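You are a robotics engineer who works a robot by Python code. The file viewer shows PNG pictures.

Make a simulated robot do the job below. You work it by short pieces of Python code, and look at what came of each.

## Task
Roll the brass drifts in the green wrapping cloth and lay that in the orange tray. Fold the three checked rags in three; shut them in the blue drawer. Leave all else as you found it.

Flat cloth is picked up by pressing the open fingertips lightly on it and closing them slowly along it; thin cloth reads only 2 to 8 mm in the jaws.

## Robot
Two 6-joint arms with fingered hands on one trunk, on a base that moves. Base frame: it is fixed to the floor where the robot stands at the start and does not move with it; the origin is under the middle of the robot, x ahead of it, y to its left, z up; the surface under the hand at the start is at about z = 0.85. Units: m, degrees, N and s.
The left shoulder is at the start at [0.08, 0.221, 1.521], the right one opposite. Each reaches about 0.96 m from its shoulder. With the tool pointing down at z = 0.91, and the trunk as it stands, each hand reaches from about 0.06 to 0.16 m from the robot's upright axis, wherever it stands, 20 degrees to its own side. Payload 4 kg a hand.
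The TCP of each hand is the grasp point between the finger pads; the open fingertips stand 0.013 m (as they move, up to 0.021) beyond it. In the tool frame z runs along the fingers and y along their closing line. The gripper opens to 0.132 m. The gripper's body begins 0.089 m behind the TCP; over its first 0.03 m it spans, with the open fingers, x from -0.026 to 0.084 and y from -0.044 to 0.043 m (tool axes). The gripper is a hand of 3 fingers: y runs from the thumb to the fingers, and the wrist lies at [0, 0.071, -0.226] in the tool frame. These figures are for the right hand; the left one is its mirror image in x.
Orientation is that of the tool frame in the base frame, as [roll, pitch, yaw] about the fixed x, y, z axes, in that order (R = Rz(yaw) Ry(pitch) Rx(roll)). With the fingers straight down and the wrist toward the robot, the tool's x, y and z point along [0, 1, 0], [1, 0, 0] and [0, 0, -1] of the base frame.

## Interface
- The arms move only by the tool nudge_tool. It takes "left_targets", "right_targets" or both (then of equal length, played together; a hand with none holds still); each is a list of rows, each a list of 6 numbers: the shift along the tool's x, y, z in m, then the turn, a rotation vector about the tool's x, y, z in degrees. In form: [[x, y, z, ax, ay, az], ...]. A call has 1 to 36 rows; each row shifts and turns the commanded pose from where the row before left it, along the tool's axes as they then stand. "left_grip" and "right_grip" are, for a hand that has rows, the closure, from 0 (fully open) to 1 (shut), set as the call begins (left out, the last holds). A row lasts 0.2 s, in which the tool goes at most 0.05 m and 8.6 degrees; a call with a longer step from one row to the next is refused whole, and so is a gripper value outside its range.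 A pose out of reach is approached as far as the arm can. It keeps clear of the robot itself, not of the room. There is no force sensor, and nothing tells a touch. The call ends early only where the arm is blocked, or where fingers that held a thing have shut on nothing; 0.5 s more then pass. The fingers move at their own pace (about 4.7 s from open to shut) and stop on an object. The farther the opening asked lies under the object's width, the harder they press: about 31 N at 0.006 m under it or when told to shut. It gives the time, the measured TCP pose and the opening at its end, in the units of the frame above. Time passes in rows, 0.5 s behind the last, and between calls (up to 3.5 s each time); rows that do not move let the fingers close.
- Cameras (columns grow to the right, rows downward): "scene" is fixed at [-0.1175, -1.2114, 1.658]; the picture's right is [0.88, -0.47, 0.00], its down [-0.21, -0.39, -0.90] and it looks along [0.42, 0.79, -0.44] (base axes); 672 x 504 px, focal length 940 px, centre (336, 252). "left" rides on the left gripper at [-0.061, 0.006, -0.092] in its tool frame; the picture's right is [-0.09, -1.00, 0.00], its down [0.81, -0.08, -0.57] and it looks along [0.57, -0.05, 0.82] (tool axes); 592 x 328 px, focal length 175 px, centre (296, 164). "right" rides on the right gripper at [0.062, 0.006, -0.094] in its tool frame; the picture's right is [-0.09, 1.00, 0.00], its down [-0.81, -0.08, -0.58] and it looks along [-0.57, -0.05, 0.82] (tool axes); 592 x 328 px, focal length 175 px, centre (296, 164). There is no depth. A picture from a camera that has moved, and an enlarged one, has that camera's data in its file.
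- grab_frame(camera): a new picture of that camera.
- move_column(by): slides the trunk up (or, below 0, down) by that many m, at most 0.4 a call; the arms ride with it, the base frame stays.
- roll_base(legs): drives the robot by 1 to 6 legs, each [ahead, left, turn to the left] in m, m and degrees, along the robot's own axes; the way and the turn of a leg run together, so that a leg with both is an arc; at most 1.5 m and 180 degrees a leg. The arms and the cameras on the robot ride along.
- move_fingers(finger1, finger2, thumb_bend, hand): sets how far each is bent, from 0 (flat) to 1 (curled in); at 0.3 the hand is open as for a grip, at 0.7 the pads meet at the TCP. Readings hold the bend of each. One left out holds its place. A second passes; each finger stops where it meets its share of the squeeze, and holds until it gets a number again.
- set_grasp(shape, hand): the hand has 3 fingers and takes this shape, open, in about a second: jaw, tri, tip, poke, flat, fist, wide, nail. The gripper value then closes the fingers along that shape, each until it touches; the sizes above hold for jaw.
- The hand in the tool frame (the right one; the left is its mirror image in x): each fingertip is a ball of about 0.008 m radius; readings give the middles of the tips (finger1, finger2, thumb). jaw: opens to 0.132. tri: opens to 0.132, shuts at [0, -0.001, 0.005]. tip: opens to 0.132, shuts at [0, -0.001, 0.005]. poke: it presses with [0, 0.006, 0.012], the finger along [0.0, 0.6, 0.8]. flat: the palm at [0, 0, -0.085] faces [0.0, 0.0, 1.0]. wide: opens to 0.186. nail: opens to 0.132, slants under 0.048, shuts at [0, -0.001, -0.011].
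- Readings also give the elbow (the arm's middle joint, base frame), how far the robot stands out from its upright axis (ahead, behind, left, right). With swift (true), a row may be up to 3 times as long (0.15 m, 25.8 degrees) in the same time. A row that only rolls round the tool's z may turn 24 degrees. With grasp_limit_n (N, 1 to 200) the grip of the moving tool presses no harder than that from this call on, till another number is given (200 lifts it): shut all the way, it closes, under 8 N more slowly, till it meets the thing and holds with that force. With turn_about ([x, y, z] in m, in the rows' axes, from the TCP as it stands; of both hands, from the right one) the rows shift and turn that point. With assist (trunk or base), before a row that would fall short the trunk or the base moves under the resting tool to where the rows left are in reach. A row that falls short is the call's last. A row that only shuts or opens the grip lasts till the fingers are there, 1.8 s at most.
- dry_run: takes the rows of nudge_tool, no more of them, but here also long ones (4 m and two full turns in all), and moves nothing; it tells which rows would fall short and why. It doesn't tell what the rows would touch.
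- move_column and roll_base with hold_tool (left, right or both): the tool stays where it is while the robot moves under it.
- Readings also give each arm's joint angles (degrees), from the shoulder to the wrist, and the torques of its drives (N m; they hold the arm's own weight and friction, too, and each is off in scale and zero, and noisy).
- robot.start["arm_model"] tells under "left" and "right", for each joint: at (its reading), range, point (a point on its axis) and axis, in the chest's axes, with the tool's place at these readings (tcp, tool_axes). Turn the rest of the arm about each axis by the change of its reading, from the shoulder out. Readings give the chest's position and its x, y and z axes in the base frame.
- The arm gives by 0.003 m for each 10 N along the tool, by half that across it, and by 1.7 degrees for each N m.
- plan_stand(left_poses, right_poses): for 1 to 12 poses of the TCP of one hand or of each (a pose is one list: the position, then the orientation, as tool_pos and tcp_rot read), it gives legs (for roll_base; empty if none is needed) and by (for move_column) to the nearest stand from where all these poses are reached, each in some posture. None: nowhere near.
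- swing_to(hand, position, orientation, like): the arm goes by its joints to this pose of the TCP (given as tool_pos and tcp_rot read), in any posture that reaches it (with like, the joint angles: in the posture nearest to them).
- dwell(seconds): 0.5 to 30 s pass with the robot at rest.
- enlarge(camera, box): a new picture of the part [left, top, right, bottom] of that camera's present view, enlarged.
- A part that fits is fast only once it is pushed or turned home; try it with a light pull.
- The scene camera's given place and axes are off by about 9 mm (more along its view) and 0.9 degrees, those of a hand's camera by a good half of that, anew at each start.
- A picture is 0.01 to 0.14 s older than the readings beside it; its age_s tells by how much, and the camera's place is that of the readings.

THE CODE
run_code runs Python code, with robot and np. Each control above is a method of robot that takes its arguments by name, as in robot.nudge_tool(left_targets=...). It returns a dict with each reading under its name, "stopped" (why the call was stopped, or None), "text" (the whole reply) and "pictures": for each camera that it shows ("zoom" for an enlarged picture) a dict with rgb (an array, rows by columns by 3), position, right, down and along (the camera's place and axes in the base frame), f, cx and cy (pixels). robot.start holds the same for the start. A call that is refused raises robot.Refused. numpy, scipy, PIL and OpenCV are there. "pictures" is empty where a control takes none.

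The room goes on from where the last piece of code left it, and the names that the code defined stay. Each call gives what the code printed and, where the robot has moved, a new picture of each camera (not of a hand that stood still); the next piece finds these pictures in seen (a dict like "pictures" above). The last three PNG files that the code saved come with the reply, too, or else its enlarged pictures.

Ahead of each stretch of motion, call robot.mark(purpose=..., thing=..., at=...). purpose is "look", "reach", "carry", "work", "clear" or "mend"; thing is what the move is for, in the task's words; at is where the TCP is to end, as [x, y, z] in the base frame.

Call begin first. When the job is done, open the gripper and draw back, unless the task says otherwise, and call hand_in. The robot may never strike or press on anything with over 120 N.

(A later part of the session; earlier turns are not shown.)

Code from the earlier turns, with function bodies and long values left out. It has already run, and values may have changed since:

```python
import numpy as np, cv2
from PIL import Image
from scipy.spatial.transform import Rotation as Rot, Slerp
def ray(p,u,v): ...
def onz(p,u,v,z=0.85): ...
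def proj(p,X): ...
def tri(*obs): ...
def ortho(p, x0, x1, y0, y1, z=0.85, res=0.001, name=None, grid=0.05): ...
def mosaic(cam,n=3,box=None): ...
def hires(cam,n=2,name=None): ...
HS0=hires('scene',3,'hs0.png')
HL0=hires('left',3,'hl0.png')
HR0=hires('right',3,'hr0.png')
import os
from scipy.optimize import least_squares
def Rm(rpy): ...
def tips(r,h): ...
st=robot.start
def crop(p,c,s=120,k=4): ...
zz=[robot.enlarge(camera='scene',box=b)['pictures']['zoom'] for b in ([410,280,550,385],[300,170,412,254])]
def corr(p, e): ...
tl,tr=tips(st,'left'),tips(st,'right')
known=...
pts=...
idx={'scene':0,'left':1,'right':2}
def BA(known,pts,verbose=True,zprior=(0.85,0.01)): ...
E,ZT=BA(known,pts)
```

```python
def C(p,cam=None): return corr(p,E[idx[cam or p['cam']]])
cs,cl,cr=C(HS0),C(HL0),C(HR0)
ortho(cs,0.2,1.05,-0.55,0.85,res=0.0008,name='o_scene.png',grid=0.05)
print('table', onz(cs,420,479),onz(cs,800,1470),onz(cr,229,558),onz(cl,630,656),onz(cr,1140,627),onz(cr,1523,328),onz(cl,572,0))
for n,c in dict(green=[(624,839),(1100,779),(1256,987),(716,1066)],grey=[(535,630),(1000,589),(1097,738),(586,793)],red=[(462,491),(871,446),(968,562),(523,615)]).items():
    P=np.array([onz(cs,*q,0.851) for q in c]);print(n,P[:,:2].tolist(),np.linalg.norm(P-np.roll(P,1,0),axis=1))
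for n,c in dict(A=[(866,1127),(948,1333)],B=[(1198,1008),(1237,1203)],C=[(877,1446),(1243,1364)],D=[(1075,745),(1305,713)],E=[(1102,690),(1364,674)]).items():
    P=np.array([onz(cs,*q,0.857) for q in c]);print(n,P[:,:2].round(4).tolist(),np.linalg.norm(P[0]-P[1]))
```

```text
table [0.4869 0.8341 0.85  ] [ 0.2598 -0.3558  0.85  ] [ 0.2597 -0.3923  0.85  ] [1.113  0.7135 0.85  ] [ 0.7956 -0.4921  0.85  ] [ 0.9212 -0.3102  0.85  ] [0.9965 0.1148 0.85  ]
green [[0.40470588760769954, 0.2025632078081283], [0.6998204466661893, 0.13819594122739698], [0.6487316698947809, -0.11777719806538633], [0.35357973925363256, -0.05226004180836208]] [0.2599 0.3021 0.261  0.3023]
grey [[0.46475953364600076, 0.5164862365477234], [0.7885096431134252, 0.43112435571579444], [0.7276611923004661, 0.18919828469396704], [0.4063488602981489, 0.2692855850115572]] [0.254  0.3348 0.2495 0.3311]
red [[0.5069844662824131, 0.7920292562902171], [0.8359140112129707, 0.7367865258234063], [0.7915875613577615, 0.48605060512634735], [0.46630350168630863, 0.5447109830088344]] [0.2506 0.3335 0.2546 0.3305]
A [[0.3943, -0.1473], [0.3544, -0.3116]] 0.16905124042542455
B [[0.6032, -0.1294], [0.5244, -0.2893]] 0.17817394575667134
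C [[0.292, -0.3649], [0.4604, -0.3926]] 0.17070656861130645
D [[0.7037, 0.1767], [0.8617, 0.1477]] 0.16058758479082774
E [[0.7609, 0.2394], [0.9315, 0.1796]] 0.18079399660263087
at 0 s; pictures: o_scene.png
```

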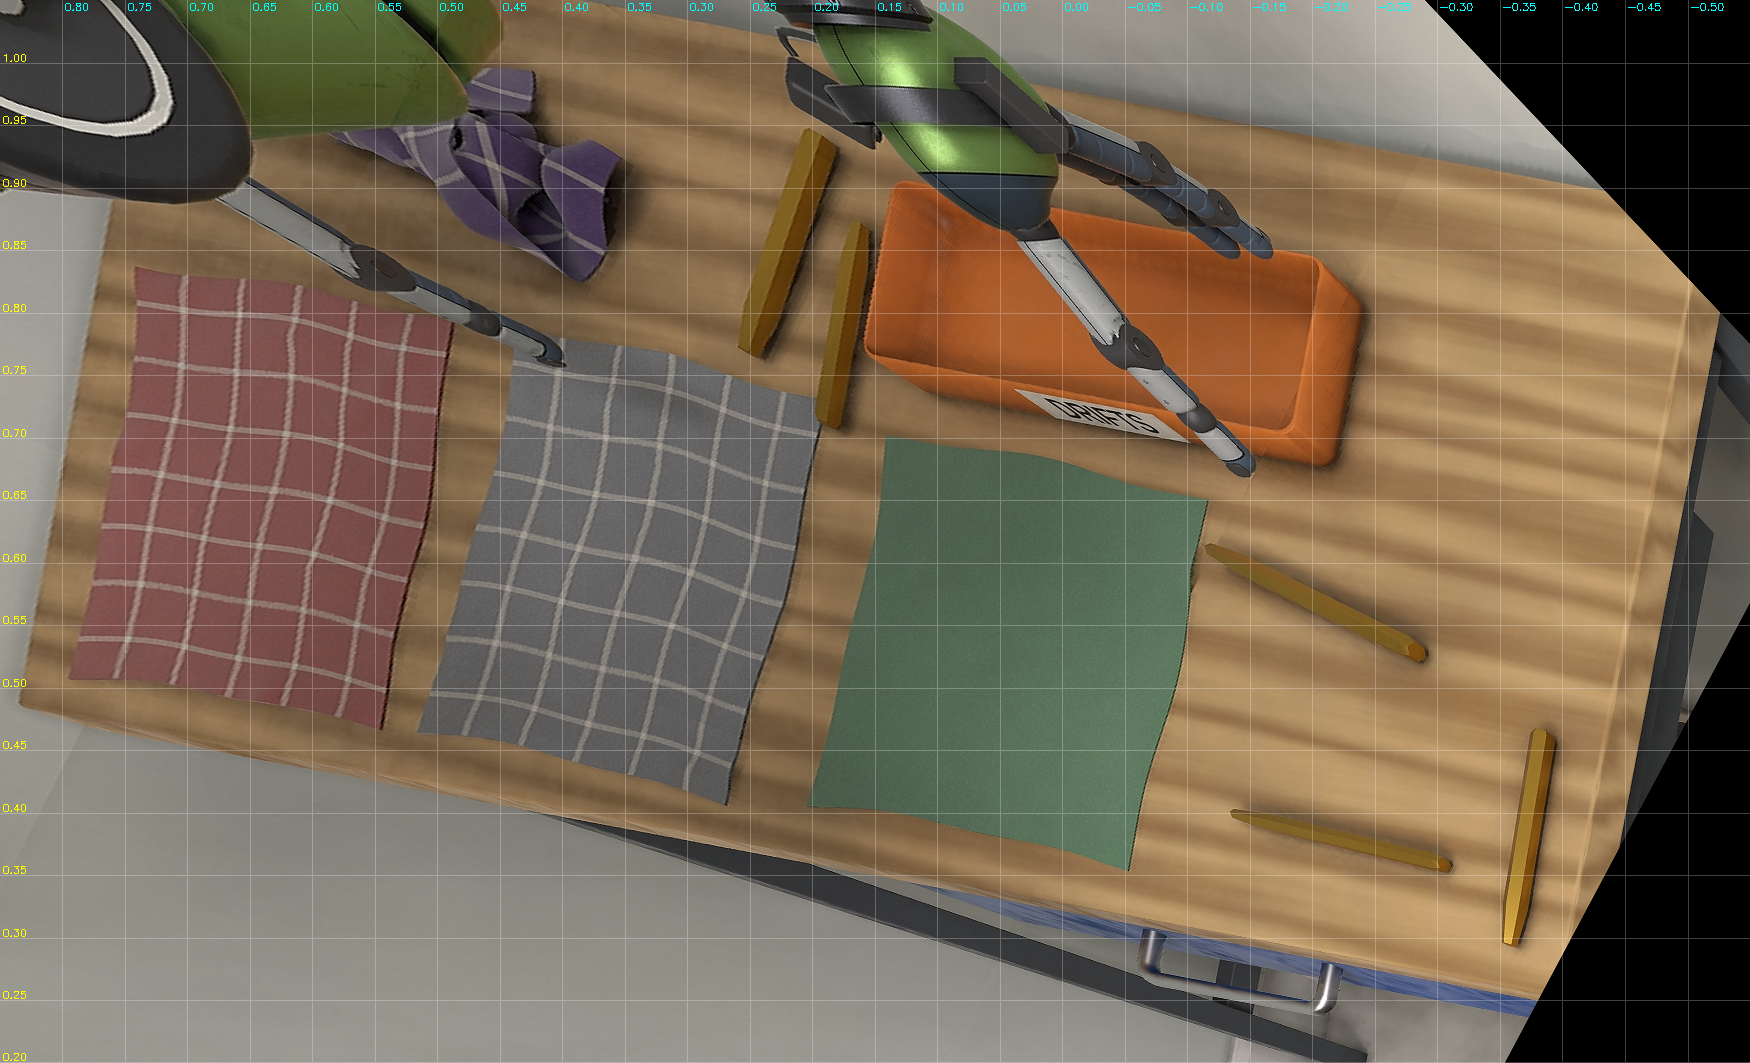

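```python
TH=np.radians(-10.5)
RT=Rot.from_euler('z',TH).as_matrix()   # table axes u,v,z in base
def toT(X): return np.asarray(X,float)@RT
def toB(X): return np.asarray(X,float)@RT.T
AM=robot.start['arm_model']
def fk(h,q,full=False):
    m=AM[h];R=np.eye(3);t=np.zeros(3);P=[]
    for i in range(7):
        a=np.array(m['axis'][i]);p=np.array(m['point'][i])
        P.append(R@p+t)
        if np.linalg.norm(a)<0.5: continue
        Ri=Rot.from_rotvec(a/np.linalg.norm(a)*np.radians(q[i]-m['at'][i])).as_matrix()
        t=R@(p-Ri@p)+t;R=R@Ri
    A=np.array(m['tool_axes']).T;U,_,Vt=np.linalg.svd(A);A=U@Vt
    if full: return R@np.array(m['tcp'])+t,R@A,np.array(P)
    return R@np.array(m['tcp'])+t,R@A
for h in ('left','right'):
    p,R=fk(h,st[h+'_joint angles']);Ac=np.array(st['chest axes']).T
    print(Ac@p+st['chest position'],st[h+'_tool_pos'],Rot.from_matrix(Ac@R).as_euler('xyz',degrees=True))
print('wall left floor',toT(onz(cs,0,1420,0)),toT(onz(cs,540,1335,0)))
print('leg',toT(onz(cs,548,1364,0)),toT(onz(cs,587,1358,0)))
print('back wall floor (right cam)',toT(onz(cr,948,613,0)),toT(onz(cr,925,690,0)),toT(onz(cr,893,850,0)))
print('table',[toT(x).round(3).tolist() for x in (onz(cs,420,479),onz(cr,229,558),onz(cl,630,656),onz(cr,1523,328),onz(cl,572,0))])
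for zz_ in (0.875,0.88,0.885):
    print(zz_,'tray rim',[toT(onz(cs,*c,zz_)).round(3).tolist() for c in [(1174,745),(1372,716),(1632,978),(1403,1019)]],[toT(onz(cr,*c,zz_)).round(3).tolist() for c in [(936,95),(1100,151),(1400,130)]])
print('tray foot',[toT(onz(cs,*c)).round(3).tolist() for c in [(1176,790),(1410,1059),(1625,1022),(1520,1042),(1270,912)]])
z1=robot.enlarge(camera='scene',box=[150,290,350,504])
z2=robot.enlarge(camera='scene',box=[420,400,672,504])
```

```text
[0.7244 0.2207 0.9927] [0.7281, 0.2206, 0.9897] [151.1955   0.0178  89.9048]
[ 0.644  -0.2873  0.9693] [0.6481, -0.2872, 0.9671] [179.9111  -0.0218  89.9152]
wall left floor [-0.1084  0.9275  0.    ] [ 0.3679  0.9024 -0.    ]
leg [ 0.3676  0.8587 -0.    ] [0.4031 0.8565 0.    ]
back wall floor (right cam) [ 0.9837 -1.2652  0.    ] [ 0.9705 -1.6516  0.    ] [ 1.002  -2.9368  0.    ]
table [[0.327, 0.909, 0.85], [0.327, -0.338, 0.85], [0.964, 0.904, 0.85], [0.962, -0.137, 0.85], [0.959, 0.294, 0.85]]
0.875 tray rim [[0.707, 0.25, 0.875], [0.844, 0.252, 0.875], [0.841, -0.085, 0.875], [0.704, -0.086, 0.875]] [[0.699, -0.086, 0.875], [0.753, -0.094, 0.875], [0.844, -0.079, 0.875]]
0.88 tray rim [[0.703, 0.241, 0.88], [0.839, 0.243, 0.88], [0.836, -0.092, 0.88], [0.701, -0.093, 0.88]] [[0.698, -0.086, 0.88], [0.751, -0.094, 0.88], [0.84, -0.08, 0.88]]
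0.885 tray rim [[0.699, 0.231, 0.885], [0.834, 0.233, 0.885], [0.832, -0.099, 0.885], [0.697, -0.1, 0.885]] [[0.698, -0.086, 0.885], [0.75, -0.094, 0.885], [0.836, -0.08, 0.885]]
tray foot [[0.704, 0.237, 0.85], [0.71, -0.088, 0.85], [0.838, -0.089, 0.85], [0.774, -0.09, 0.85], [0.7, 0.078, 0.85]]
at 0 s; pictures: 038_zoom.png, 039_zoom.png
```

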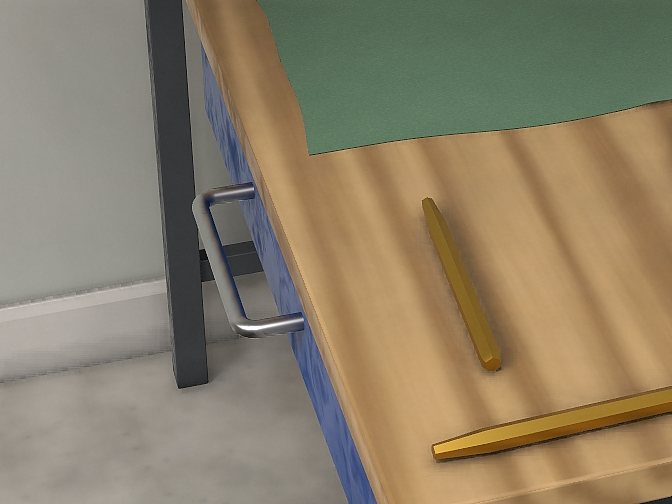

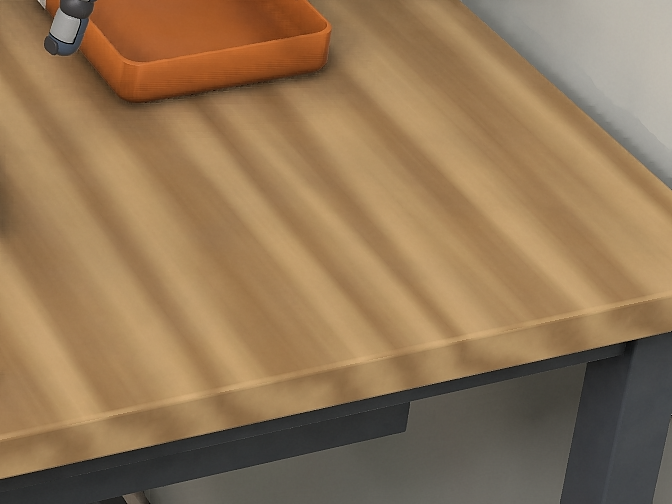

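```python
def rod(a,t):
    K=np.array([[0,-a[2],a[1]],[a[2],0,-a[0]],[-a[1],a[0],0]]);return np.eye(3)+np.sin(t)*K+(1-np.cos(t))*K@K
_M={}
for h in ('left','right'):
    m=AM[h];A=np.array(m['tool_axes']).T;U,_,Vt=np.linalg.svd(A)
    J=[0,1,3,4,5,6]
    _M[h]=dict(a=[np.array(m['axis'][i])/np.linalg.norm(m['axis'][i]) for i in J],p=[np.array(m['point'][i]) for i in J],at=np.radians([m['at'][i] for i in J]),
      lo=np.radians([m['range'][i][0] for i in J]),hi=np.radians([m['range'][i][1] for i in J]),tcp=np.array(m['tcp'])+[0.004,0,-0.0025],A=U@Vt)
def fk6(h,q):
    m=_M[h];R=np.eye(3);t=np.zeros(3);P=[];Ax=[]
    for i in range(6):
        P.append(R@m['p'][i]+t);Ax.append(R@m['a'][i])
        Ri=rod(m['a'][i],q[i]-m['at'][i]);t=R@(m['p'][i]-Ri@m['p'][i])+t;R=R@Ri
    return R@m['tcp']+t,R@m['A'],np.array(P),np.array(Ax)
def ik(h,p,R,q0,it=60):
    q=np.array(q0,float)
    for k in range(it):
        pp,RR,P,Ax=fk6(h,q)
        e=np.r_[p-pp,0.3*Rot.from_matrix(R@RR.T).as_rotvec()]
        if np.linalg.norm(e)<1e-4: return q,True
        Jm=np.vstack([np.cross(Ax,pp-P).T,0.3*Ax.T])
        dq=Jm.T@np.linalg.solve(Jm@Jm.T+1e-4*np.eye(6),e)
        q+=dq*min(1,0.4/np.abs(dq).max())
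    return q,False
def margin(h,q): return np.degrees(np.minimum(q-_M[h]['lo'],_M[h]['hi']-q).min())
R0=np.array([[0,1,0],[1,0,0],[0,0,-1.]]).T
def ori(psi,tilt=0,side=0,lean=0):
    """table frame. psi: heading of thumb->fingers. tilt: tool z swung toward tool +y. side: tool z swung toward tool +x. lean: tool z swung toward +u"""
    return rod([0,1,0],-np.radians(lean))@rod([0,0,1],np.radians(psi))@R0@rod([1,0,0],-np.radians(tilt))@rod([0,1,0],np.radians(side))
def q6(r,h): return np.radians(np.array(r[h+'_joint angles'])[[0,1,3,4,5,6]])
def solve(h,pT,RTool,base,zc=1.5204,q0=None):
    # base: (u,v,heading in table frame)
    Rb=rod([0,0,1],np.radians(base[2]));c=np.array([base[0],base[1],zc])+Rb@[0.008,0,0]
    p=Rb.T@(np.array(pT)-c);R=Rb.T@RTool
    if q0 is None:
        q=q6(st,'left').copy(); 
        ps=np.arctan2(R[1,1],R[0,1]); q[5]=ps*(-1 if h=='left' else 1)*sgn7
        q0=q
    q,ok=ik(h,p,R,q0);q[5]=(q[5]+np.pi)%(2*np.pi)-np.pi
    return q,(margin(h,q) if ok else -99)
sgn7=1
for zc in (1.58,1.45):
  for psi in (0,45,90,135,160,180,-160,-135,-90,-45):
    for tilt in ((0,15,30) if psi==0 else (0,)):
        print(zc,psi,tilt,[ (lambda s:'%d/%d'%(s[1],np.degrees(s[0][5])))(solve('left',[u,0.15,0.865],ori(psi,tilt),(0,0,0),zc)) for u in (0.25,0.35,0.45,0.55,0.65,0.75,0.85)])
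```

```text
1.58 0 0 ['0/18', '-1/13', '1/9', '-99/5', '-99/5', '-99/4', '-99/4']
1.58 0 15 ['16/21', '11/14', '11/10', '17/8', '-99/5', '-99/5', '-99/4']
1.58 0 30 ['31/31', '29/18', '26/12', '28/9', '32/7', '-99/5', '-99/5']
1.58 45 0 ['13/50', '10/49', '11/47', '21/41', '-99/33', '-99/40', '-99/38']
1.58 90 0 ['37/79', '35/82', '34/82', '38/78', '-99/71', '-99/68', '-99/79']
1.58 135 0 ['30/124', '44/124', '48/123', '50/121', '28/109', '-99/121', '-99/127']
1.58 160 0 ['1/-170', '3/168', '9/162', '13/158', '20/151', '-99/147', '-99/161']
1.58 180 0 ['30/-122', '23/-148', '12/-159', '8/-163', '8/-163', '-99/-166', '-99/-173']
1.58 -160 0 ['33/-97', '45/-117', '44/-127', '40/-131', '33/-125', '-99/-122', '-99/-147']
1.58 -135 0 ['37/-78', '45/-93', '49/-101', '55/-102', '11/-86', '-99/-101', '-99/-111']
1.58 -90 0 ['13/-49', '17/-60', '22/-65', '30/-64', '-99/-54', '-99/-56', '-99/-69']
1.58 -45 0 ['0/-17', '0/-26', '4/-29', '19/-26', '-99/-31', '-99/-30', '-99/-30']
1.45 0 0 ['-20/24', '-23/18', '-22/13', '-15/9', '-99/6', '-99/5', '-99/4']
1.45 0 15 ['-3/25', '-9/17', '-10/13', '-7/10', '2/7', '-99/5', '-99/4']
1.45 0 30 ['16/33', '8/19', '4/13', '5/10', '11/8', '27/6', '-99/5']
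1.45 45 0 ['-4/62', '-7/62', '-7/60', '-3/56', '11/47', '-99/46', '-99/43']
1.45 90 0 ['20/92', '18/95', '17/96', '20/94', '27/88', '-99/74', '-99/77']
1.45 135 0 ['17/137', '25/136', '35/136', '37/134', '40/131', '25/119', '-99/124']
1.45 160 0 ['-1/-173', '0/171', '4/167', '7/164', '9/162', '15/156', '-99/159']
1.45 180 0 ['17/-135', '15/-156', '7/-164', '3/-168', '1/-170', '2/-169', '-99/-172']
1.45 -160 0 ['18/-111', '26/-130', '32/-139', '28/-143', '28/-143', '32/-137', '-99/-145']
1.45 -135 0 ['20/-91', '28/-107', '32/-115', '36/-117', '43/-116', '-99/-101', '-99/-113']
1.45 -90 0 ['-4/-61', '0/-74', '4/-79', '10/-80', '20/-75', '-99/-73', '-99/-76']
1.45 -45 0 ['-20/-22', '-20/-34', '-16/-39', '-9/-39', '-99/-31', '-99/-34', '-99/-32']
at 0 s; pictures: none, as the robot has not moved
```

```python
z1=robot.enlarge(camera='scene',box=[335,145,447,229])
z2=robot.enlarge(camera='left',box=[192,140,312,222])
z3=robot.enlarge(camera='scene',box=[330,290,442,374])
```

```text
at 0 s; pictures: 040_zoom.png, 041_zoom.png, 042_zoom.png
```

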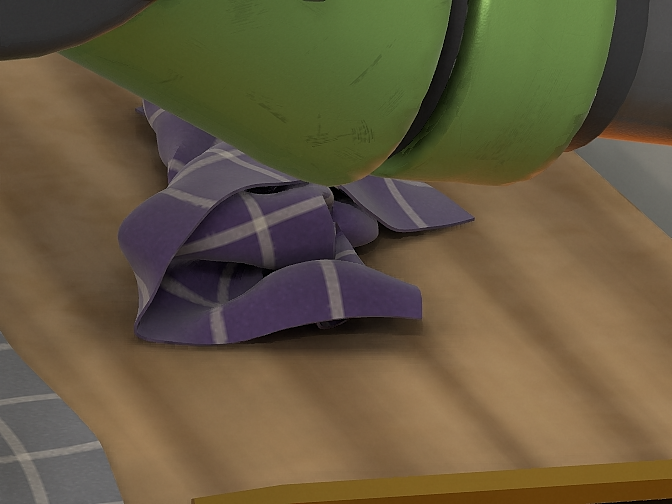

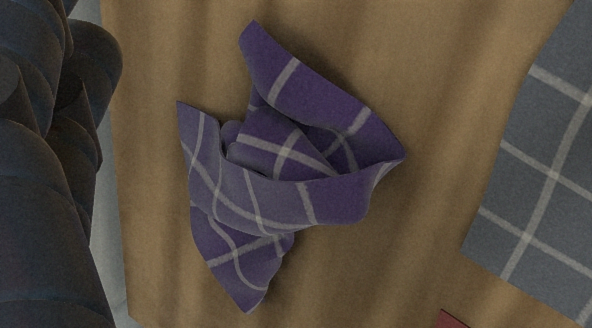

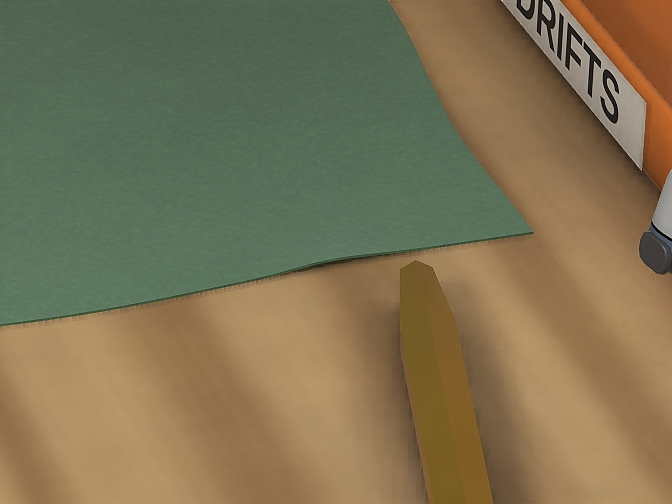

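```python
def orthoT(p,u0,u1,v0,v1,z=0.851,res=0.001,name=None,grid=0.05):
    us=np.arange(u1,u0,-res); vs=np.arange(v1,v0,-res)
    U,V=np.meshgrid(us,vs,indexing='ij')
    P=toB(np.stack([U,V,np.full_like(U,z)],-1))
    uv=proj(p,P).astype(np.float32)
    w=(P-np.array(p['position']))@np.array(p['along']); uv[w<=0]=-100
    im=cv2.remap(np.ascontiguousarray(p['rgb']).astype(np.uint8),uv[...,0]-0.5,uv[...,1]-0.5,cv2.INTER_CUBIC)
    if grid:
        ov=im.copy()
        gu=np.arange(np.ceil(u0/grid)*grid,u1,grid);gv=np.arange(np.ceil(v0/grid)*grid,v1,grid)
        for x in gu: r=int(round((u1-x)/res)); cv2.line(ov,(0,r),(im.shape[1],r),(255,255,255),1)
        for y in gv: c=int(round((v1-y)/res)); cv2.line(ov,(c,0),(c,im.shape[0]),(255,255,255),1)
        im=cv2.addWeighted(im,0.75,ov,0.25,0)
        for x in gu: r=int(round((u1-x)/res)); cv2.putText(im,'%.2f'%x,(2,r-2),0,0.38,(255,255,0),1)
        for y in gv: c=int(round((v1-y)/res)); cv2.putText(im,'%.2f'%y,(c+2,11),0,0.38,(0,255,255),1)
    if name: Image.fromarray(im).save(name)
    return im
def save(name,*ims,ax=1):
    Image.fromarray(np.concatenate([np.asarray(i).astype(np.uint8) for i in ims],ax)).save(name)
save('a.png',orthoT(cs,0.32,0.66,-0.34,0.02,0.857,0.0005,grid=0.02),orthoT(cr,0.32,0.66,-0.34,0.02,0.857,0.0005,grid=0.02))
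save('b.png',orthoT(cs,0.62,0.92,0.22,0.44,0.857,0.0005,grid=0.02),orthoT(cl,0.62,0.92,0.22,0.44,0.857,0.0005,grid=0.02))
DR={}
for n,c in dict(A=[(866,1127),(948,1333)],B=[(1198,1008),(1237,1203)],C=[(877,1446),(1243,1364)],D=[(1305,713),(1075,745)],E=[(1102,690),(1364,674)]).items():
    P=toT(np.array([onz(cs,*q,0.857) for q in c]));d=P[1]-P[0];DR[n]=P
    print(n,P[:,:2].round(4).tolist(),P.mean(0),np.degrees(np.arctan2(d[1],d[0])))
```

```text
A [[0.4145, -0.073], [0.4052, -0.2418]] [ 0.4099 -0.1574  0.857 ] -93.15787229786349
B [[0.6167, -0.0174], [0.5683, -0.1888]] [ 0.5925 -0.1031  0.857 ] -105.74296900190872
C [[0.3536, -0.3056], [0.5242, -0.3021]] [ 0.4389 -0.3039  0.857 ] 1.1580806427346
D [[0.8203, 0.3023], [0.6597, 0.3019]] [0.74   0.3021 0.857 ] -179.88644060754288
E [[0.7045, 0.3741], [0.8832, 0.3463]] [0.7939 0.3602 0.857 ] -8.829857760951917
at 0 s; pictures: a.png, b.png
```

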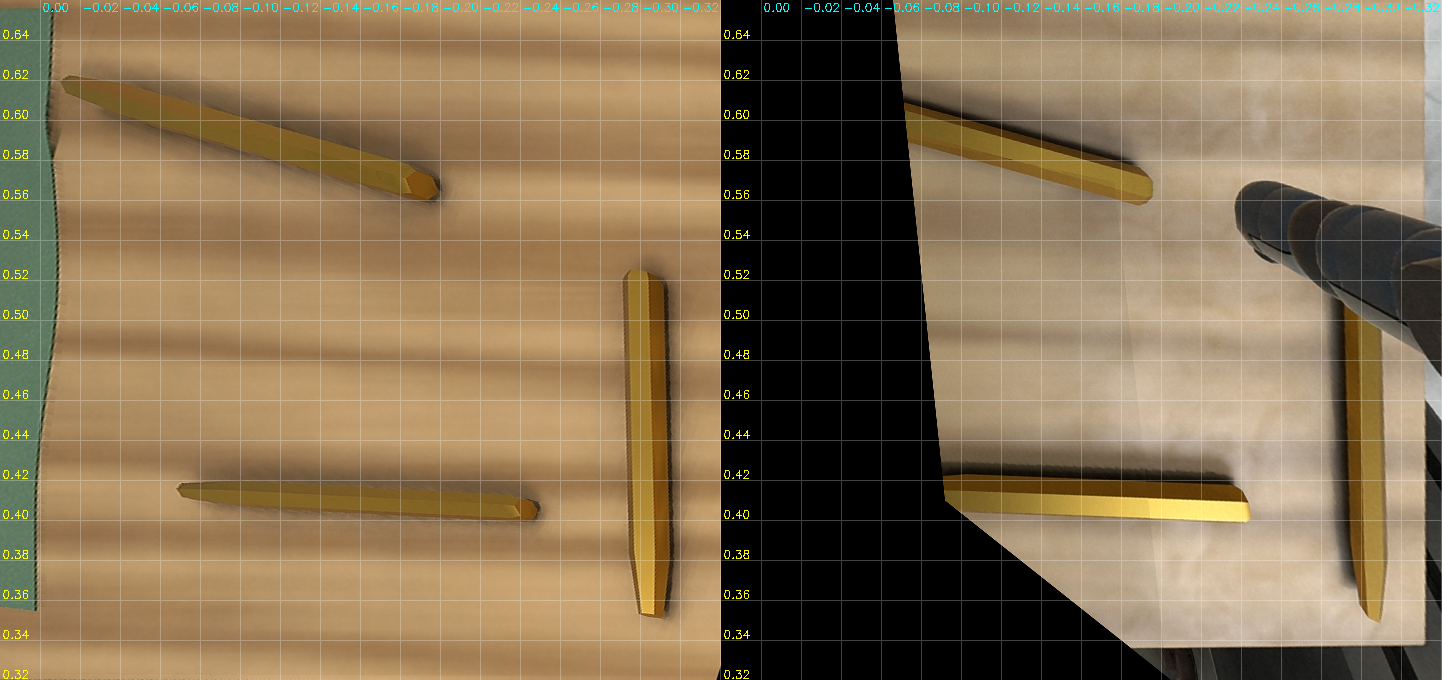

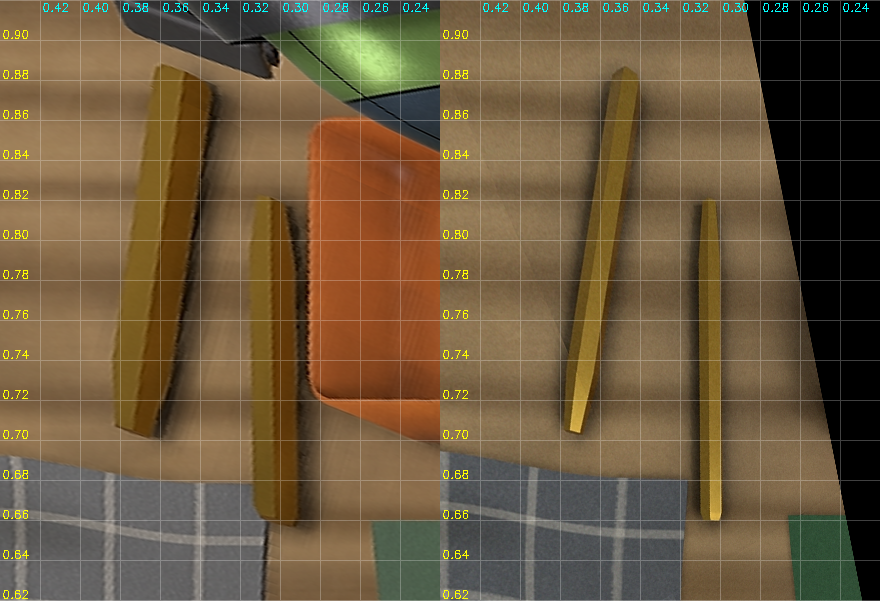

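```python
from scipy.interpolate import PchipInterpolator, CubicHermiteSpline
def RP(s):
    # s=(u,v,z,psi,lu,lv): tool z swung toward +u by lu, toward +v by lv
    return Rot.from_rotvec(np.radians([s[5],-s[4],0])).as_matrix()@rod([0,0,1],np.radians(s[3]))@R0
def decomp(p,R,psi_ref=0):
    z=R[:,2];ax=np.cross([0,0,-1.],z);n=np.linalg.norm(ax);ang=np.arctan2(n,-z[2])
    rv=ax/n*ang if n>1e-9 else np.zeros(3)
    Rt=Rot.from_rotvec(rv).as_matrix().T@R
    psi=np.degrees(np.arctan2(Rt[1,1],Rt[0,1]));psi+=360*np.round((psi_ref-psi)/360)
    return np.r_[p,psi,-np.degrees(rv[1]),np.degrees(rv[0])]
LAST=dict(robot.start);cmd={}
def meas(h,r=None):
    r=r or LAST
    return decomp(toT(r[h+'_tool_pos']),RT.T@Rm(r[h+'_tcp_rot']),cmd[h][3] if h in cmd else 0)
def sync(*hs):
    for h in hs or ('left','right'): cmd[h]=meas(h)
sync()
def baseT(r=None):
    r=r or LAST;x,y,hd=r['robot x, y, heading'];p=toT([x,y,0]);return np.array([p[0],p[1],hd+10.5])
def tipsT(h): return toT(tips(LAST,h))
def report(hs=('left','right')):
    print('t',LAST['time'],'stopped:',LAST['stopped'],'base',baseT(),'chest z',LAST['chest position'][2])
    for h in hs:
        print(h,'meas',meas(h),'err mm',((meas(h)-cmd[h])[:3]*1000).round(1),'gap',LAST[h+'_finger_gap'],'tipz',tipsT(h)[:,2],'q',LAST[h+'_joint angles'],'tq',LAST[h+'_joint torques'])
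def upd(r):
    LAST.update(r);return r
def path(W,v=0.045,w=8.2,ease=True):
    # W: {hand:[waypoints]} equal counts -> {hand: samples}
    K={h:np.array([cmd[h]]+[np.array(x,float) for x in W[h]]) for h in W}
    n=len(next(iter(K.values())))-1
    vs=np.broadcast_to(v,n)
    dt=np.array([max(max(np.linalg.norm(k[i+1,:3]-k[i,:3])/vs[i],np.linalg.norm(k[i+1,3:]-k[i,3:])/w,0.3) for k in K.values()) for i in range(n)])
    t=np.r_[0,np.cumsum(dt)]
    F={h:PchipInterpolator(t,k) if n>1 else (lambda tt,k=k:k[0]+np.outer(tt/t[-1],k[1]-k[0])) for h,k in K.items()}
    td=np.linspace(0,t[-1],600);D={h:F[h](td) for h in F}
    vd=vs[np.clip(np.searchsorted(t,td[1:])-1,0,n-1)]
    c=np.max([np.maximum(np.linalg.norm(np.diff(d[:,:3],axis=0),axis=1)/vd,np.linalg.norm(np.diff(d[:,3:],axis=0),axis=1)/w) for d in D.values()],0)
    s=np.r_[0,np.cumsum(c+1e-9)]
    for extra in range(0,8):
        N=max(1,int(np.ceil(s[-1]+(1 if ease and s[-1]>1.5 else 0))))+extra
        wt=np.ones(N)
        if ease and N>2: wt[0]=wt[-1]=0.5
        ss=np.cumsum(wt)/wt.sum()*s[-1]
        S={h:F[h](np.interp(ss,s,td)) for h in F}
        ok=all(np.linalg.norm(r[:3])<0.0497 and np.linalg.norm(r[3:])<8.55 for h in S for r in rows(h,S[h]))
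        if ok: break
    return S
def rows(h,S,start=None):
    out=[];a=cmd[h] if start is None else start
    for b in S:
        Ra=RP(a);out.append(np.r_[Ra.T@(b[:3]-a[:3]),np.degrees(Rot.from_matrix(Ra.T@RP(b)).as_rotvec())]);a=b
    return np.array(out)
def check(h,S,base=None,zc=None,q0=None,quiet=False):
    base=baseT() if base is None else base;zc=zc or LAST['chest position'][2]
    q=q6(LAST,h) if q0 is None else q0;ms=[];Q=[];mx=[]
    Rb=rod([0,0,1],np.radians(base[2]));c=np.array([base[0],base[1],zc])+Rb@[0.008,0,0]
    for s in S:
        q,ok=ik(h,Rb.T@(s[:3]-c),Rb.T@RP(s),q);ms.append(margin(h,q) if ok else -99);Q.append(np.degrees(q))
        P=fk6(h,q)[2]@Rb.T+c;mx.append(P[[2,4]].ravel())
    mx=np.array(mx)
    if not quiet: print(h,'n',len(S),'margins',np.round(ms).astype(int).tolist(),'qend',Q[-1].round(),'max dq',np.abs(np.diff(Q,axis=0)).max(0).round() if len(Q)>1 else '', 'elbow/wrist max u,v',mx[:,[0,1,3,4]].max(0).round(2))
    return np.array(ms),np.array(Q)
def G(gap): return float(np.clip(1-gap/0.132,0,1))
def run(S,lg=None,rg=None,dry=False,hold=0,**kw):
    N=len(next(iter(S.values())))
    if hold: S={h:np.vstack([S[h]]+[S[h][-1]]*hold) for h in S};N+=hold
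    for i in range(0,N,36):
        a={h+'_targets':rows(h,S[h][i:i+36]).tolist() for h in S}
        if dry: print(robot.dry_run(**a)['text']);return
        if i==0:
            if lg is not None: a['left_grip']=lg
            if rg is not None: a['right_grip']=rg
        r=upd(robot.nudge_tool(**a,**kw))
        if r['stopped']:
            print('STOPPED',r['stopped'],r['text'][:400]);sync(*S.keys());return r
        for h in S: cmd[h]=S[h][i:i+36][-1].copy()
    return r
def go(L=None,R=None,v=0.045,w=8.2,lg=None,rg=None,dry=False,ease=True,hold=0,**kw):
    W={}
    if L is not None: W['left']=L
    if R is not None: W['right']=R
    S=path(W,v,w,ease)
    bad=False
    for h in S:
        m,Q=check(h,S[h],quiet=not dry)
        if m[1:].min(initial=m[-1])<-1.5: bad=True
    if bad and not dry:
        for h in S: check(h,S[h])
        raise RuntimeError('path out of reach by my model')
    return run(S,lg,rg,dry,hold,**kw)
def grip(lg=None,rg=None,n=1,**kw):
    a={}
    if lg is not None: a.update(left_targets=[[0]*6]*n,left_grip=lg)
    if rg is not None: a.update(right_targets=[[0]*6]*n,right_grip=rg)
    r=upd(robot.nudge_tool(**a,**kw))
    if r['stopped']: print('STOPPED',r['stopped'])
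    return r
def mark(purpose,thing,atT): robot.mark(purpose=purpose,thing=thing,at=[float(x) for x in toB(np.array(atT)[:3])])
print(cmd)
go(R=[[0.592,-0.106,0.90,164.3,0,0]],dry=True)
```

```text
{'left': array([ 0.6757,  0.3496,  0.9897, 10.4   , 28.1301,  5.1628]), 'right': array([ 0.6896, -0.1643,  0.9671, 10.4001, -0.1164,  0.0803])}
right n 20 margins [-2, -2, -2, -2, 0, 2, 4, 7, 11, 14, 18, 23, 27, 32, 37, 41, 46, 42, 34, 29] qend [  -5.    6.   86.  -23.  -59. -143.] max dq [1. 3. 5. 5. 5. 8.] elbow/wrist max u,v [ 0.43 -0.15  0.75 -0.06]
right hand would fall short: row 2 (row 2: joint 5 at its end (1 is at the shoulder); short by 0.004 m and 3.0 degrees; another posture of the arm reaches the last pose; with assist the robot looks for a place from which the rows are in reach)
right fingertips at the last pose, as now bent (base frame): [[0.488, -0.19, 0.897], [0.499, -0.168, 0.897], [0.627, -0.245, 0.899]]
at 0 s; pictures: scene
```

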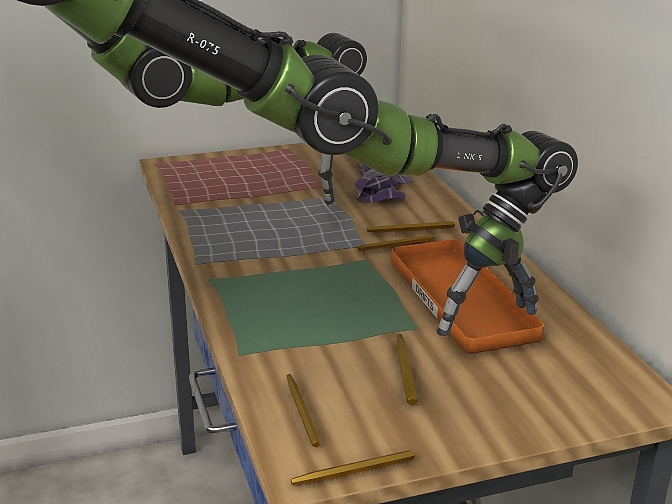

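```python
WP=[[0.665,-0.15,0.955,35,12,0],[0.592,-0.106,0.895,164.3,0,0]]
S=path({'right':WP});check('right',S['right'])
t=robot.dry_run(right_targets=rows('right',S['right']).tolist())['text'];print(t)
if 'fall short' not in t:
    mark('reach','brass drift',WP[-1])
    go(R=WP,rg=G(0.036));report(['right']);print(LAST['right_fingertips'],LAST['right_bend'])
```

```text
right n 21 margins [-4, -5, -4, -2, 0, 3, 5, 9, 12, 16, 20, 24, 28, 33, 37, 42, 46, 50, 44, 35, 30] qend [  -5.    6.   85.  -23.  -58. -142.] max dq [ 1.  8. 14.  5.  4. 10.] elbow/wrist max u,v [ 0.41 -0.16  0.74 -0.06]
right hand would fall short: row 1, 2, 3, 4, 6 (row 1: joint 5 at its end (1 is at the shoulder); short by 0.004 m and 3.0 degrees; another posture of the arm reaches the last pose; with assist the robot looks for a place from which the rows are in reach)
right fingertips at the last pose, as now bent (base frame): [[0.488, -0.19, 0.892], [0.499, -0.168, 0.892], [0.627, -0.245, 0.893]]
at 0 s; pictures: scene
```

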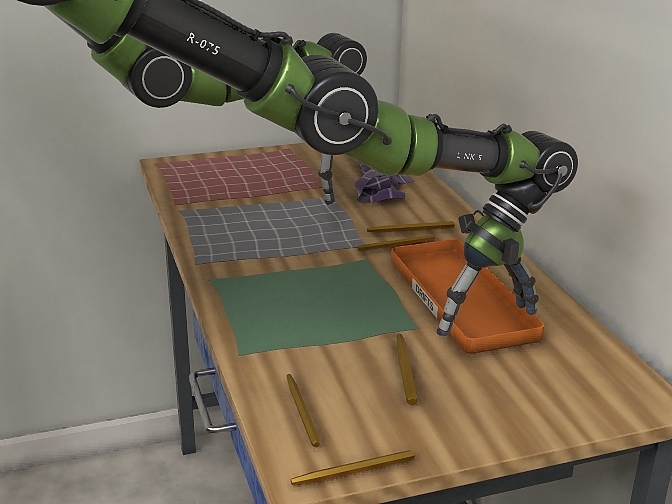

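```python
def chestT(base=None,zc=None):
    base=baseT() if base is None else base;zc=zc or LAST['chest position'][2]
    Rb=rod([0,0,1],np.radians(base[2]));return np.array([base[0],base[1],zc])+Rb@[0.008,0,0],Rb
def jway(h,target,qguess,n=6,lift=0.0):
    c,Rb=chestT();qa=q6(LAST,h)
    qa,_=ik(h,Rb.T@(cmd[h][:3]-c),Rb.T@RP(cmd[h]),qa)
    qb,ok=ik(h,Rb.T@(np.array(target[:3])-c),Rb.T@RP(target),np.radians(qguess));assert ok
    out=[];ref=cmd[h][3]
    for t in np.linspace(0,1,n+1)[1:-1]:
        p,R,_,_=fk6(h,qa+(qb-qa)*t);s=decomp(Rb@p+c,Rb@R,ref);s[2]+=lift*np.sin(np.pi*t);ref=s[3];out.append(s)
    return out+[np.array(target,float)]
WP=jway('right',[0.592,-0.106,0.895,164.3,0,0],[-5,6,85,-23,-58,-142],lift=0.02);print(np.array(WP))
S=path({'right':WP});check('right',S['right'])
t=robot.dry_run(right_targets=rows('right',S['right']).tolist())['text'];print(t)
```

```text
[[  0.7001  -0.1214   0.9453  32.7233   6.5372  12.105 ]
 [  0.6908  -0.0867   0.9327  58.142    6.8554  21.6981]
 [  0.6659  -0.0665   0.9212  85.6378   2.439   25.8617]
 [  0.6348  -0.0645   0.9079 113.5219  -2.8198  22.7862]
 [  0.6078  -0.0795   0.8962 140.085   -4.5296  13.2502]
 [  0.592   -0.106    0.895  164.3      0.       0.    ]]
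right n 22 margins [0, 2, 4, 7, 9, 11, 14, 17, 20, 22, 25, 28, 30, 33, 37, 40, 43, 46, 45, 39, 33, 30] qend [  -5.    6.   85.  -23.  -58. -142.] max dq [1. 3. 5. 1. 3. 7.] elbow/wrist max u,v [ 0.43 -0.17  0.75 -0.09]
every row is in reach
right fingertips at the last pose, as now bent (base frame): [[0.488, -0.19, 0.892], [0.499, -0.169, 0.892], [0.627, -0.245, 0.893]]
at 0 s; pictures: scene
```

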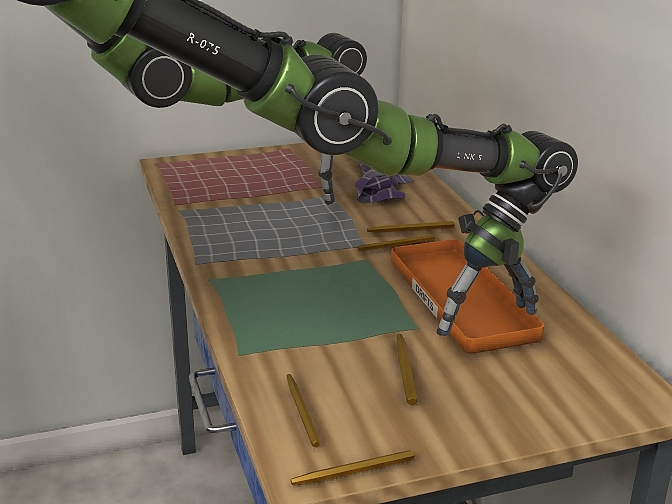

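```python
WP=[[0.695,-0.14,0.958,32,4,6],[0.635,-0.112,0.935,110,0,3],[0.592,-0.106,0.895,164.3,0,0]]
S=path({'right':WP});check('right',S['right'])
t=robot.dry_run(right_targets=rows('right',S['right']).tolist())['text'];print(t)
if 'fall short' not in t:
    mark('reach','brass drift',WP[-1])
    go(R=WP,rg=G(0.036));report(['right']);print(LAST['right_fingertips'],LAST['right_bend'])
```

```text
right n 20 margins [-1, 0, 1, 3, 4, 6, 7, 9, 12, 15, 18, 22, 26, 31, 36, 41, 46, 43, 34, 30] qend [  -5.    6.   85.  -23.  -58. -142.] max dq [1. 3. 6. 4. 5. 8.] elbow/wrist max u,v [ 0.43 -0.15  0.75 -0.06]
every row is in reach
right fingertips at the last pose, as now bent (base frame): [[0.488, -0.19, 0.892], [0.499, -0.168, 0.892], [0.627, -0.245, 0.893]]
t 5.0 stopped: None base [-0.0021 -0.0002 10.6   ] chest z 1.5204
right meas [  0.5897  -0.1062   0.8964 164.3      0.0963  -0.0271] err mm [-2.3 -0.2  1.4] gap 0.0362 tipz [0.8918 0.8916 0.8925] q [-5.6, 5.3, 0.0, 86.5, -23.5, -58.3, -141.9] tq [0.2, 15.65, -0.9, 7.37, -0.23, 0.27, 0.1]
[[0.0116, 0.0263, 0.0046], [-0.0117, 0.0258, 0.0048], [0.0004, -0.0276, 0.0039]] [0.59, 0.59, 0.59]
at 5 s; pictures: scene, right
```

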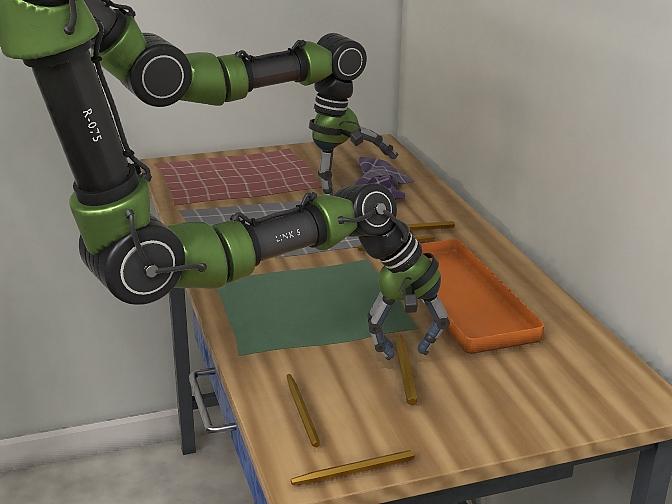

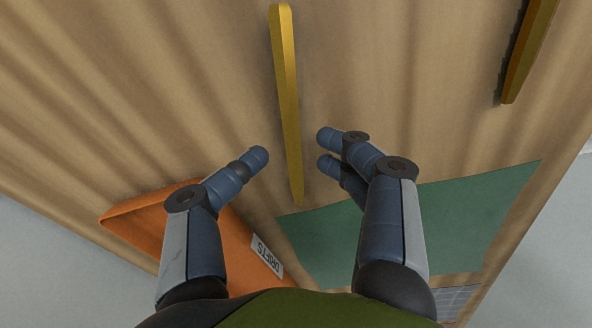

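```python
r=robot.grab_frame(camera='right');print(r.keys());print(r['text'])
HR1=hires('right',2);c1=C(HR1)
im=orthoT(c1,0.36,0.70,-0.24,0.12,0.857,0.0005,grid=0.02)
save('a.png',im)
print(proj(c1,tips(LAST,'right')))
Image.fromarray(HR1['rgb']).save('b.png')
```

```text
dict_keys(['stopped', 'text', 'taken', 'pictures'])
taken
[[653.5562 276.7339]
 [650.8009 329.8258]
 [510.3871 313.8818]]
at 5 s; pictures: a.png, b.png
```

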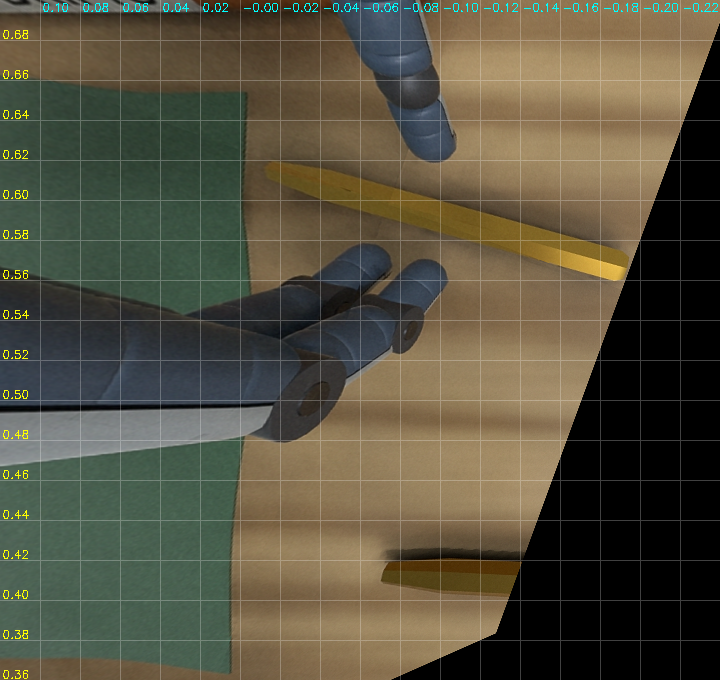

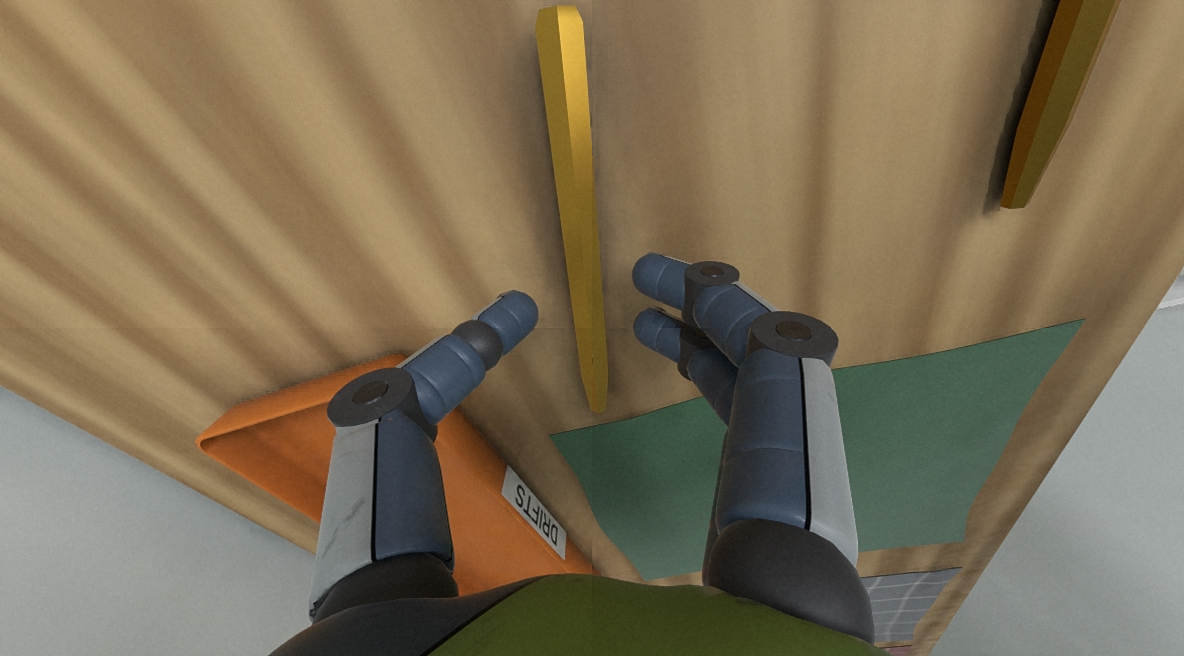

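```python
sync('right')
mark('reach','brass drift',[0.5895,-0.106,0.8635])
go(R=[[0.5895,-0.106,0.8635,164.3,0,0]],v=0.014);report(['right'])
grip(rg=1.0,grasp_limit_n=20);report(['right']);print(LAST['right_fingertips'])
```

```text
t 6.2 stopped: None base [-0.0021 -0.0002 10.6   ] chest z 1.5205
right meas [  0.5891  -0.1063   0.8647 164.4      0.0963  -0.0269] err mm [-0.4 -0.3  1.2] gap 0.0362 tipz [0.8601 0.8599 0.8608] q [-5.6, 5.9, 0.0, 80.4, -25.0, -53.3, -139.2] tq [1.02, 15.23, -0.21, 5.46, -0.13, 0.41, 0.02]
t 8.2 stopped: None base [-0.0021 -0.0002 10.6   ] chest z 1.5204
right meas [  0.589   -0.1062   0.8642 164.3     -0.       0.    ] err mm [-0.5 -0.2  0.7] gap 0.0142 tipz [0.859  0.8591 0.861 ] q [-5.6, 5.9, 0.0, 80.3, -25.0, -53.3, -139.1] tq [0.53, 15.16, -0.01, 7.47, -0.25, 0.51, -0.03]
[[0.0115, 0.0136, 0.0052], [-0.0119, 0.0132, 0.0051], [-0.0003, -0.0147, 0.0032]]
at 8 s; pictures: scene, right
```

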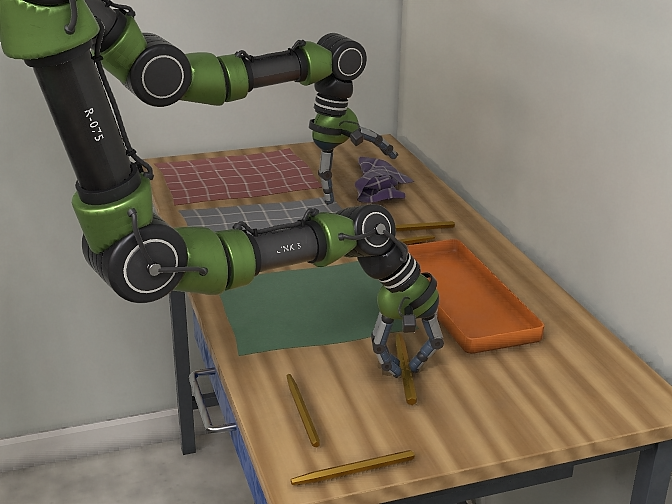

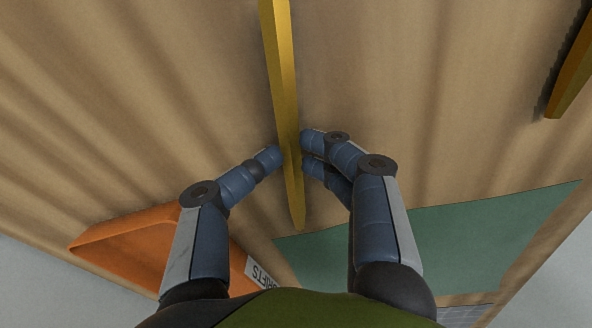

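```python
mark('carry','brass drift',[0.490,0.135,0.865])
go(R=[[0.588,-0.103,0.885,164.5,0,0],[0.545,0.01,0.915,171,0,0],[0.492,0.130,0.89,178.3,0,0],[0.490,0.135,0.872,178.5,0,0]],v=[0.012,0.035,0.035,0.014]);report(['right'])
```

```text
t 11.0 stopped: None base [-0.0021 -0.0002 10.6   ] chest z 1.5204
right meas [  0.4893   0.1355   0.8721 178.3002   0.094   -0.2029] err mm [-0.7  0.5  0.1] gap 0.0142 tipz [0.8669 0.8669 0.8689] q [-38.4, 11.5, 0.0, 74.5, -34.4, -62.5, -119.6] tq [1.15, 20.28, -0.56, 8.8, -0.65, 0.36, -0.02]
at 11 s; pictures: scene, right
```

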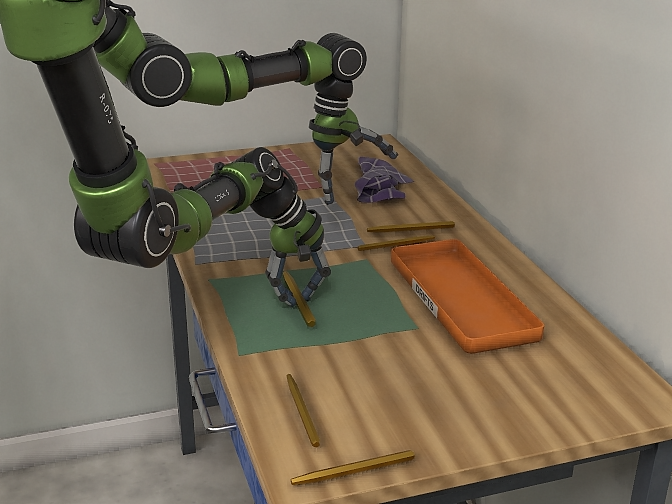

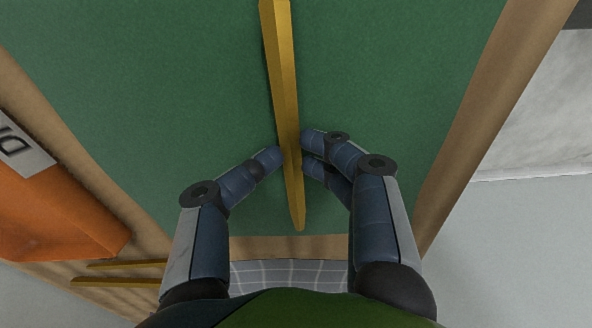

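```python
go(R=[[0.490,0.135,0.8662,178.5,0,0]],v=0.006)
mark('clear','brass drift',[0.490,0.135,0.8662])
grip(rg=G(0.030));report(['right'])
mark('reach','brass drift',[0.442,-0.304,0.885])
go(R=[[0.489,0.133,0.895,178,0,0],[0.465,-0.08,0.93,135,0,0],[0.442,-0.303,0.90,92,0,0],[0.442,-0.304,0.885,91.2,0,0]],v=[0.02,0.045,0.045,0.015],rg=G(0.034));report(['right'])
HR2=hires('right',2);c2=C(HR2)
save('a.png',orthoT(c2,0.32,0.56,-0.36,-0.04,0.856,0.0005,grid=0.02))
```

```text
t 12.7 stopped: None base [-0.0021 -0.0002 10.6   ] chest z 1.5204
right meas [  0.489    0.1358   0.8663 178.3001   0.097   -0.1029] err mm [-1.   0.8  0.1] gap 0.0292 tipz [0.8623 0.8614 0.8622] q [-38.4, 11.7, 0.0, 73.3, -34.7, -61.6, -118.9] tq [0.75, 16.6, -0.45, 6.83, -0.34, 0.34, 0.0]
t 16.0 stopped: None base [-0.0021 -0.0002 10.6   ] chest z 1.5204
right meas [ 0.4413 -0.3044  0.8855 91.0999  0.1019 -0.0981] err mm [-0.7 -0.4  0.5] gap 0.0336 tipz [0.8803 0.8798 0.8817] q [16.1, -9.3, 0.0, 100.3, -39.8, -86.2, -95.6] tq [-0.3, 7.89, -0.17, 7.01, -0.65, 0.11, 0.13]
at 16 s; pictures: scene, right, a.png
```

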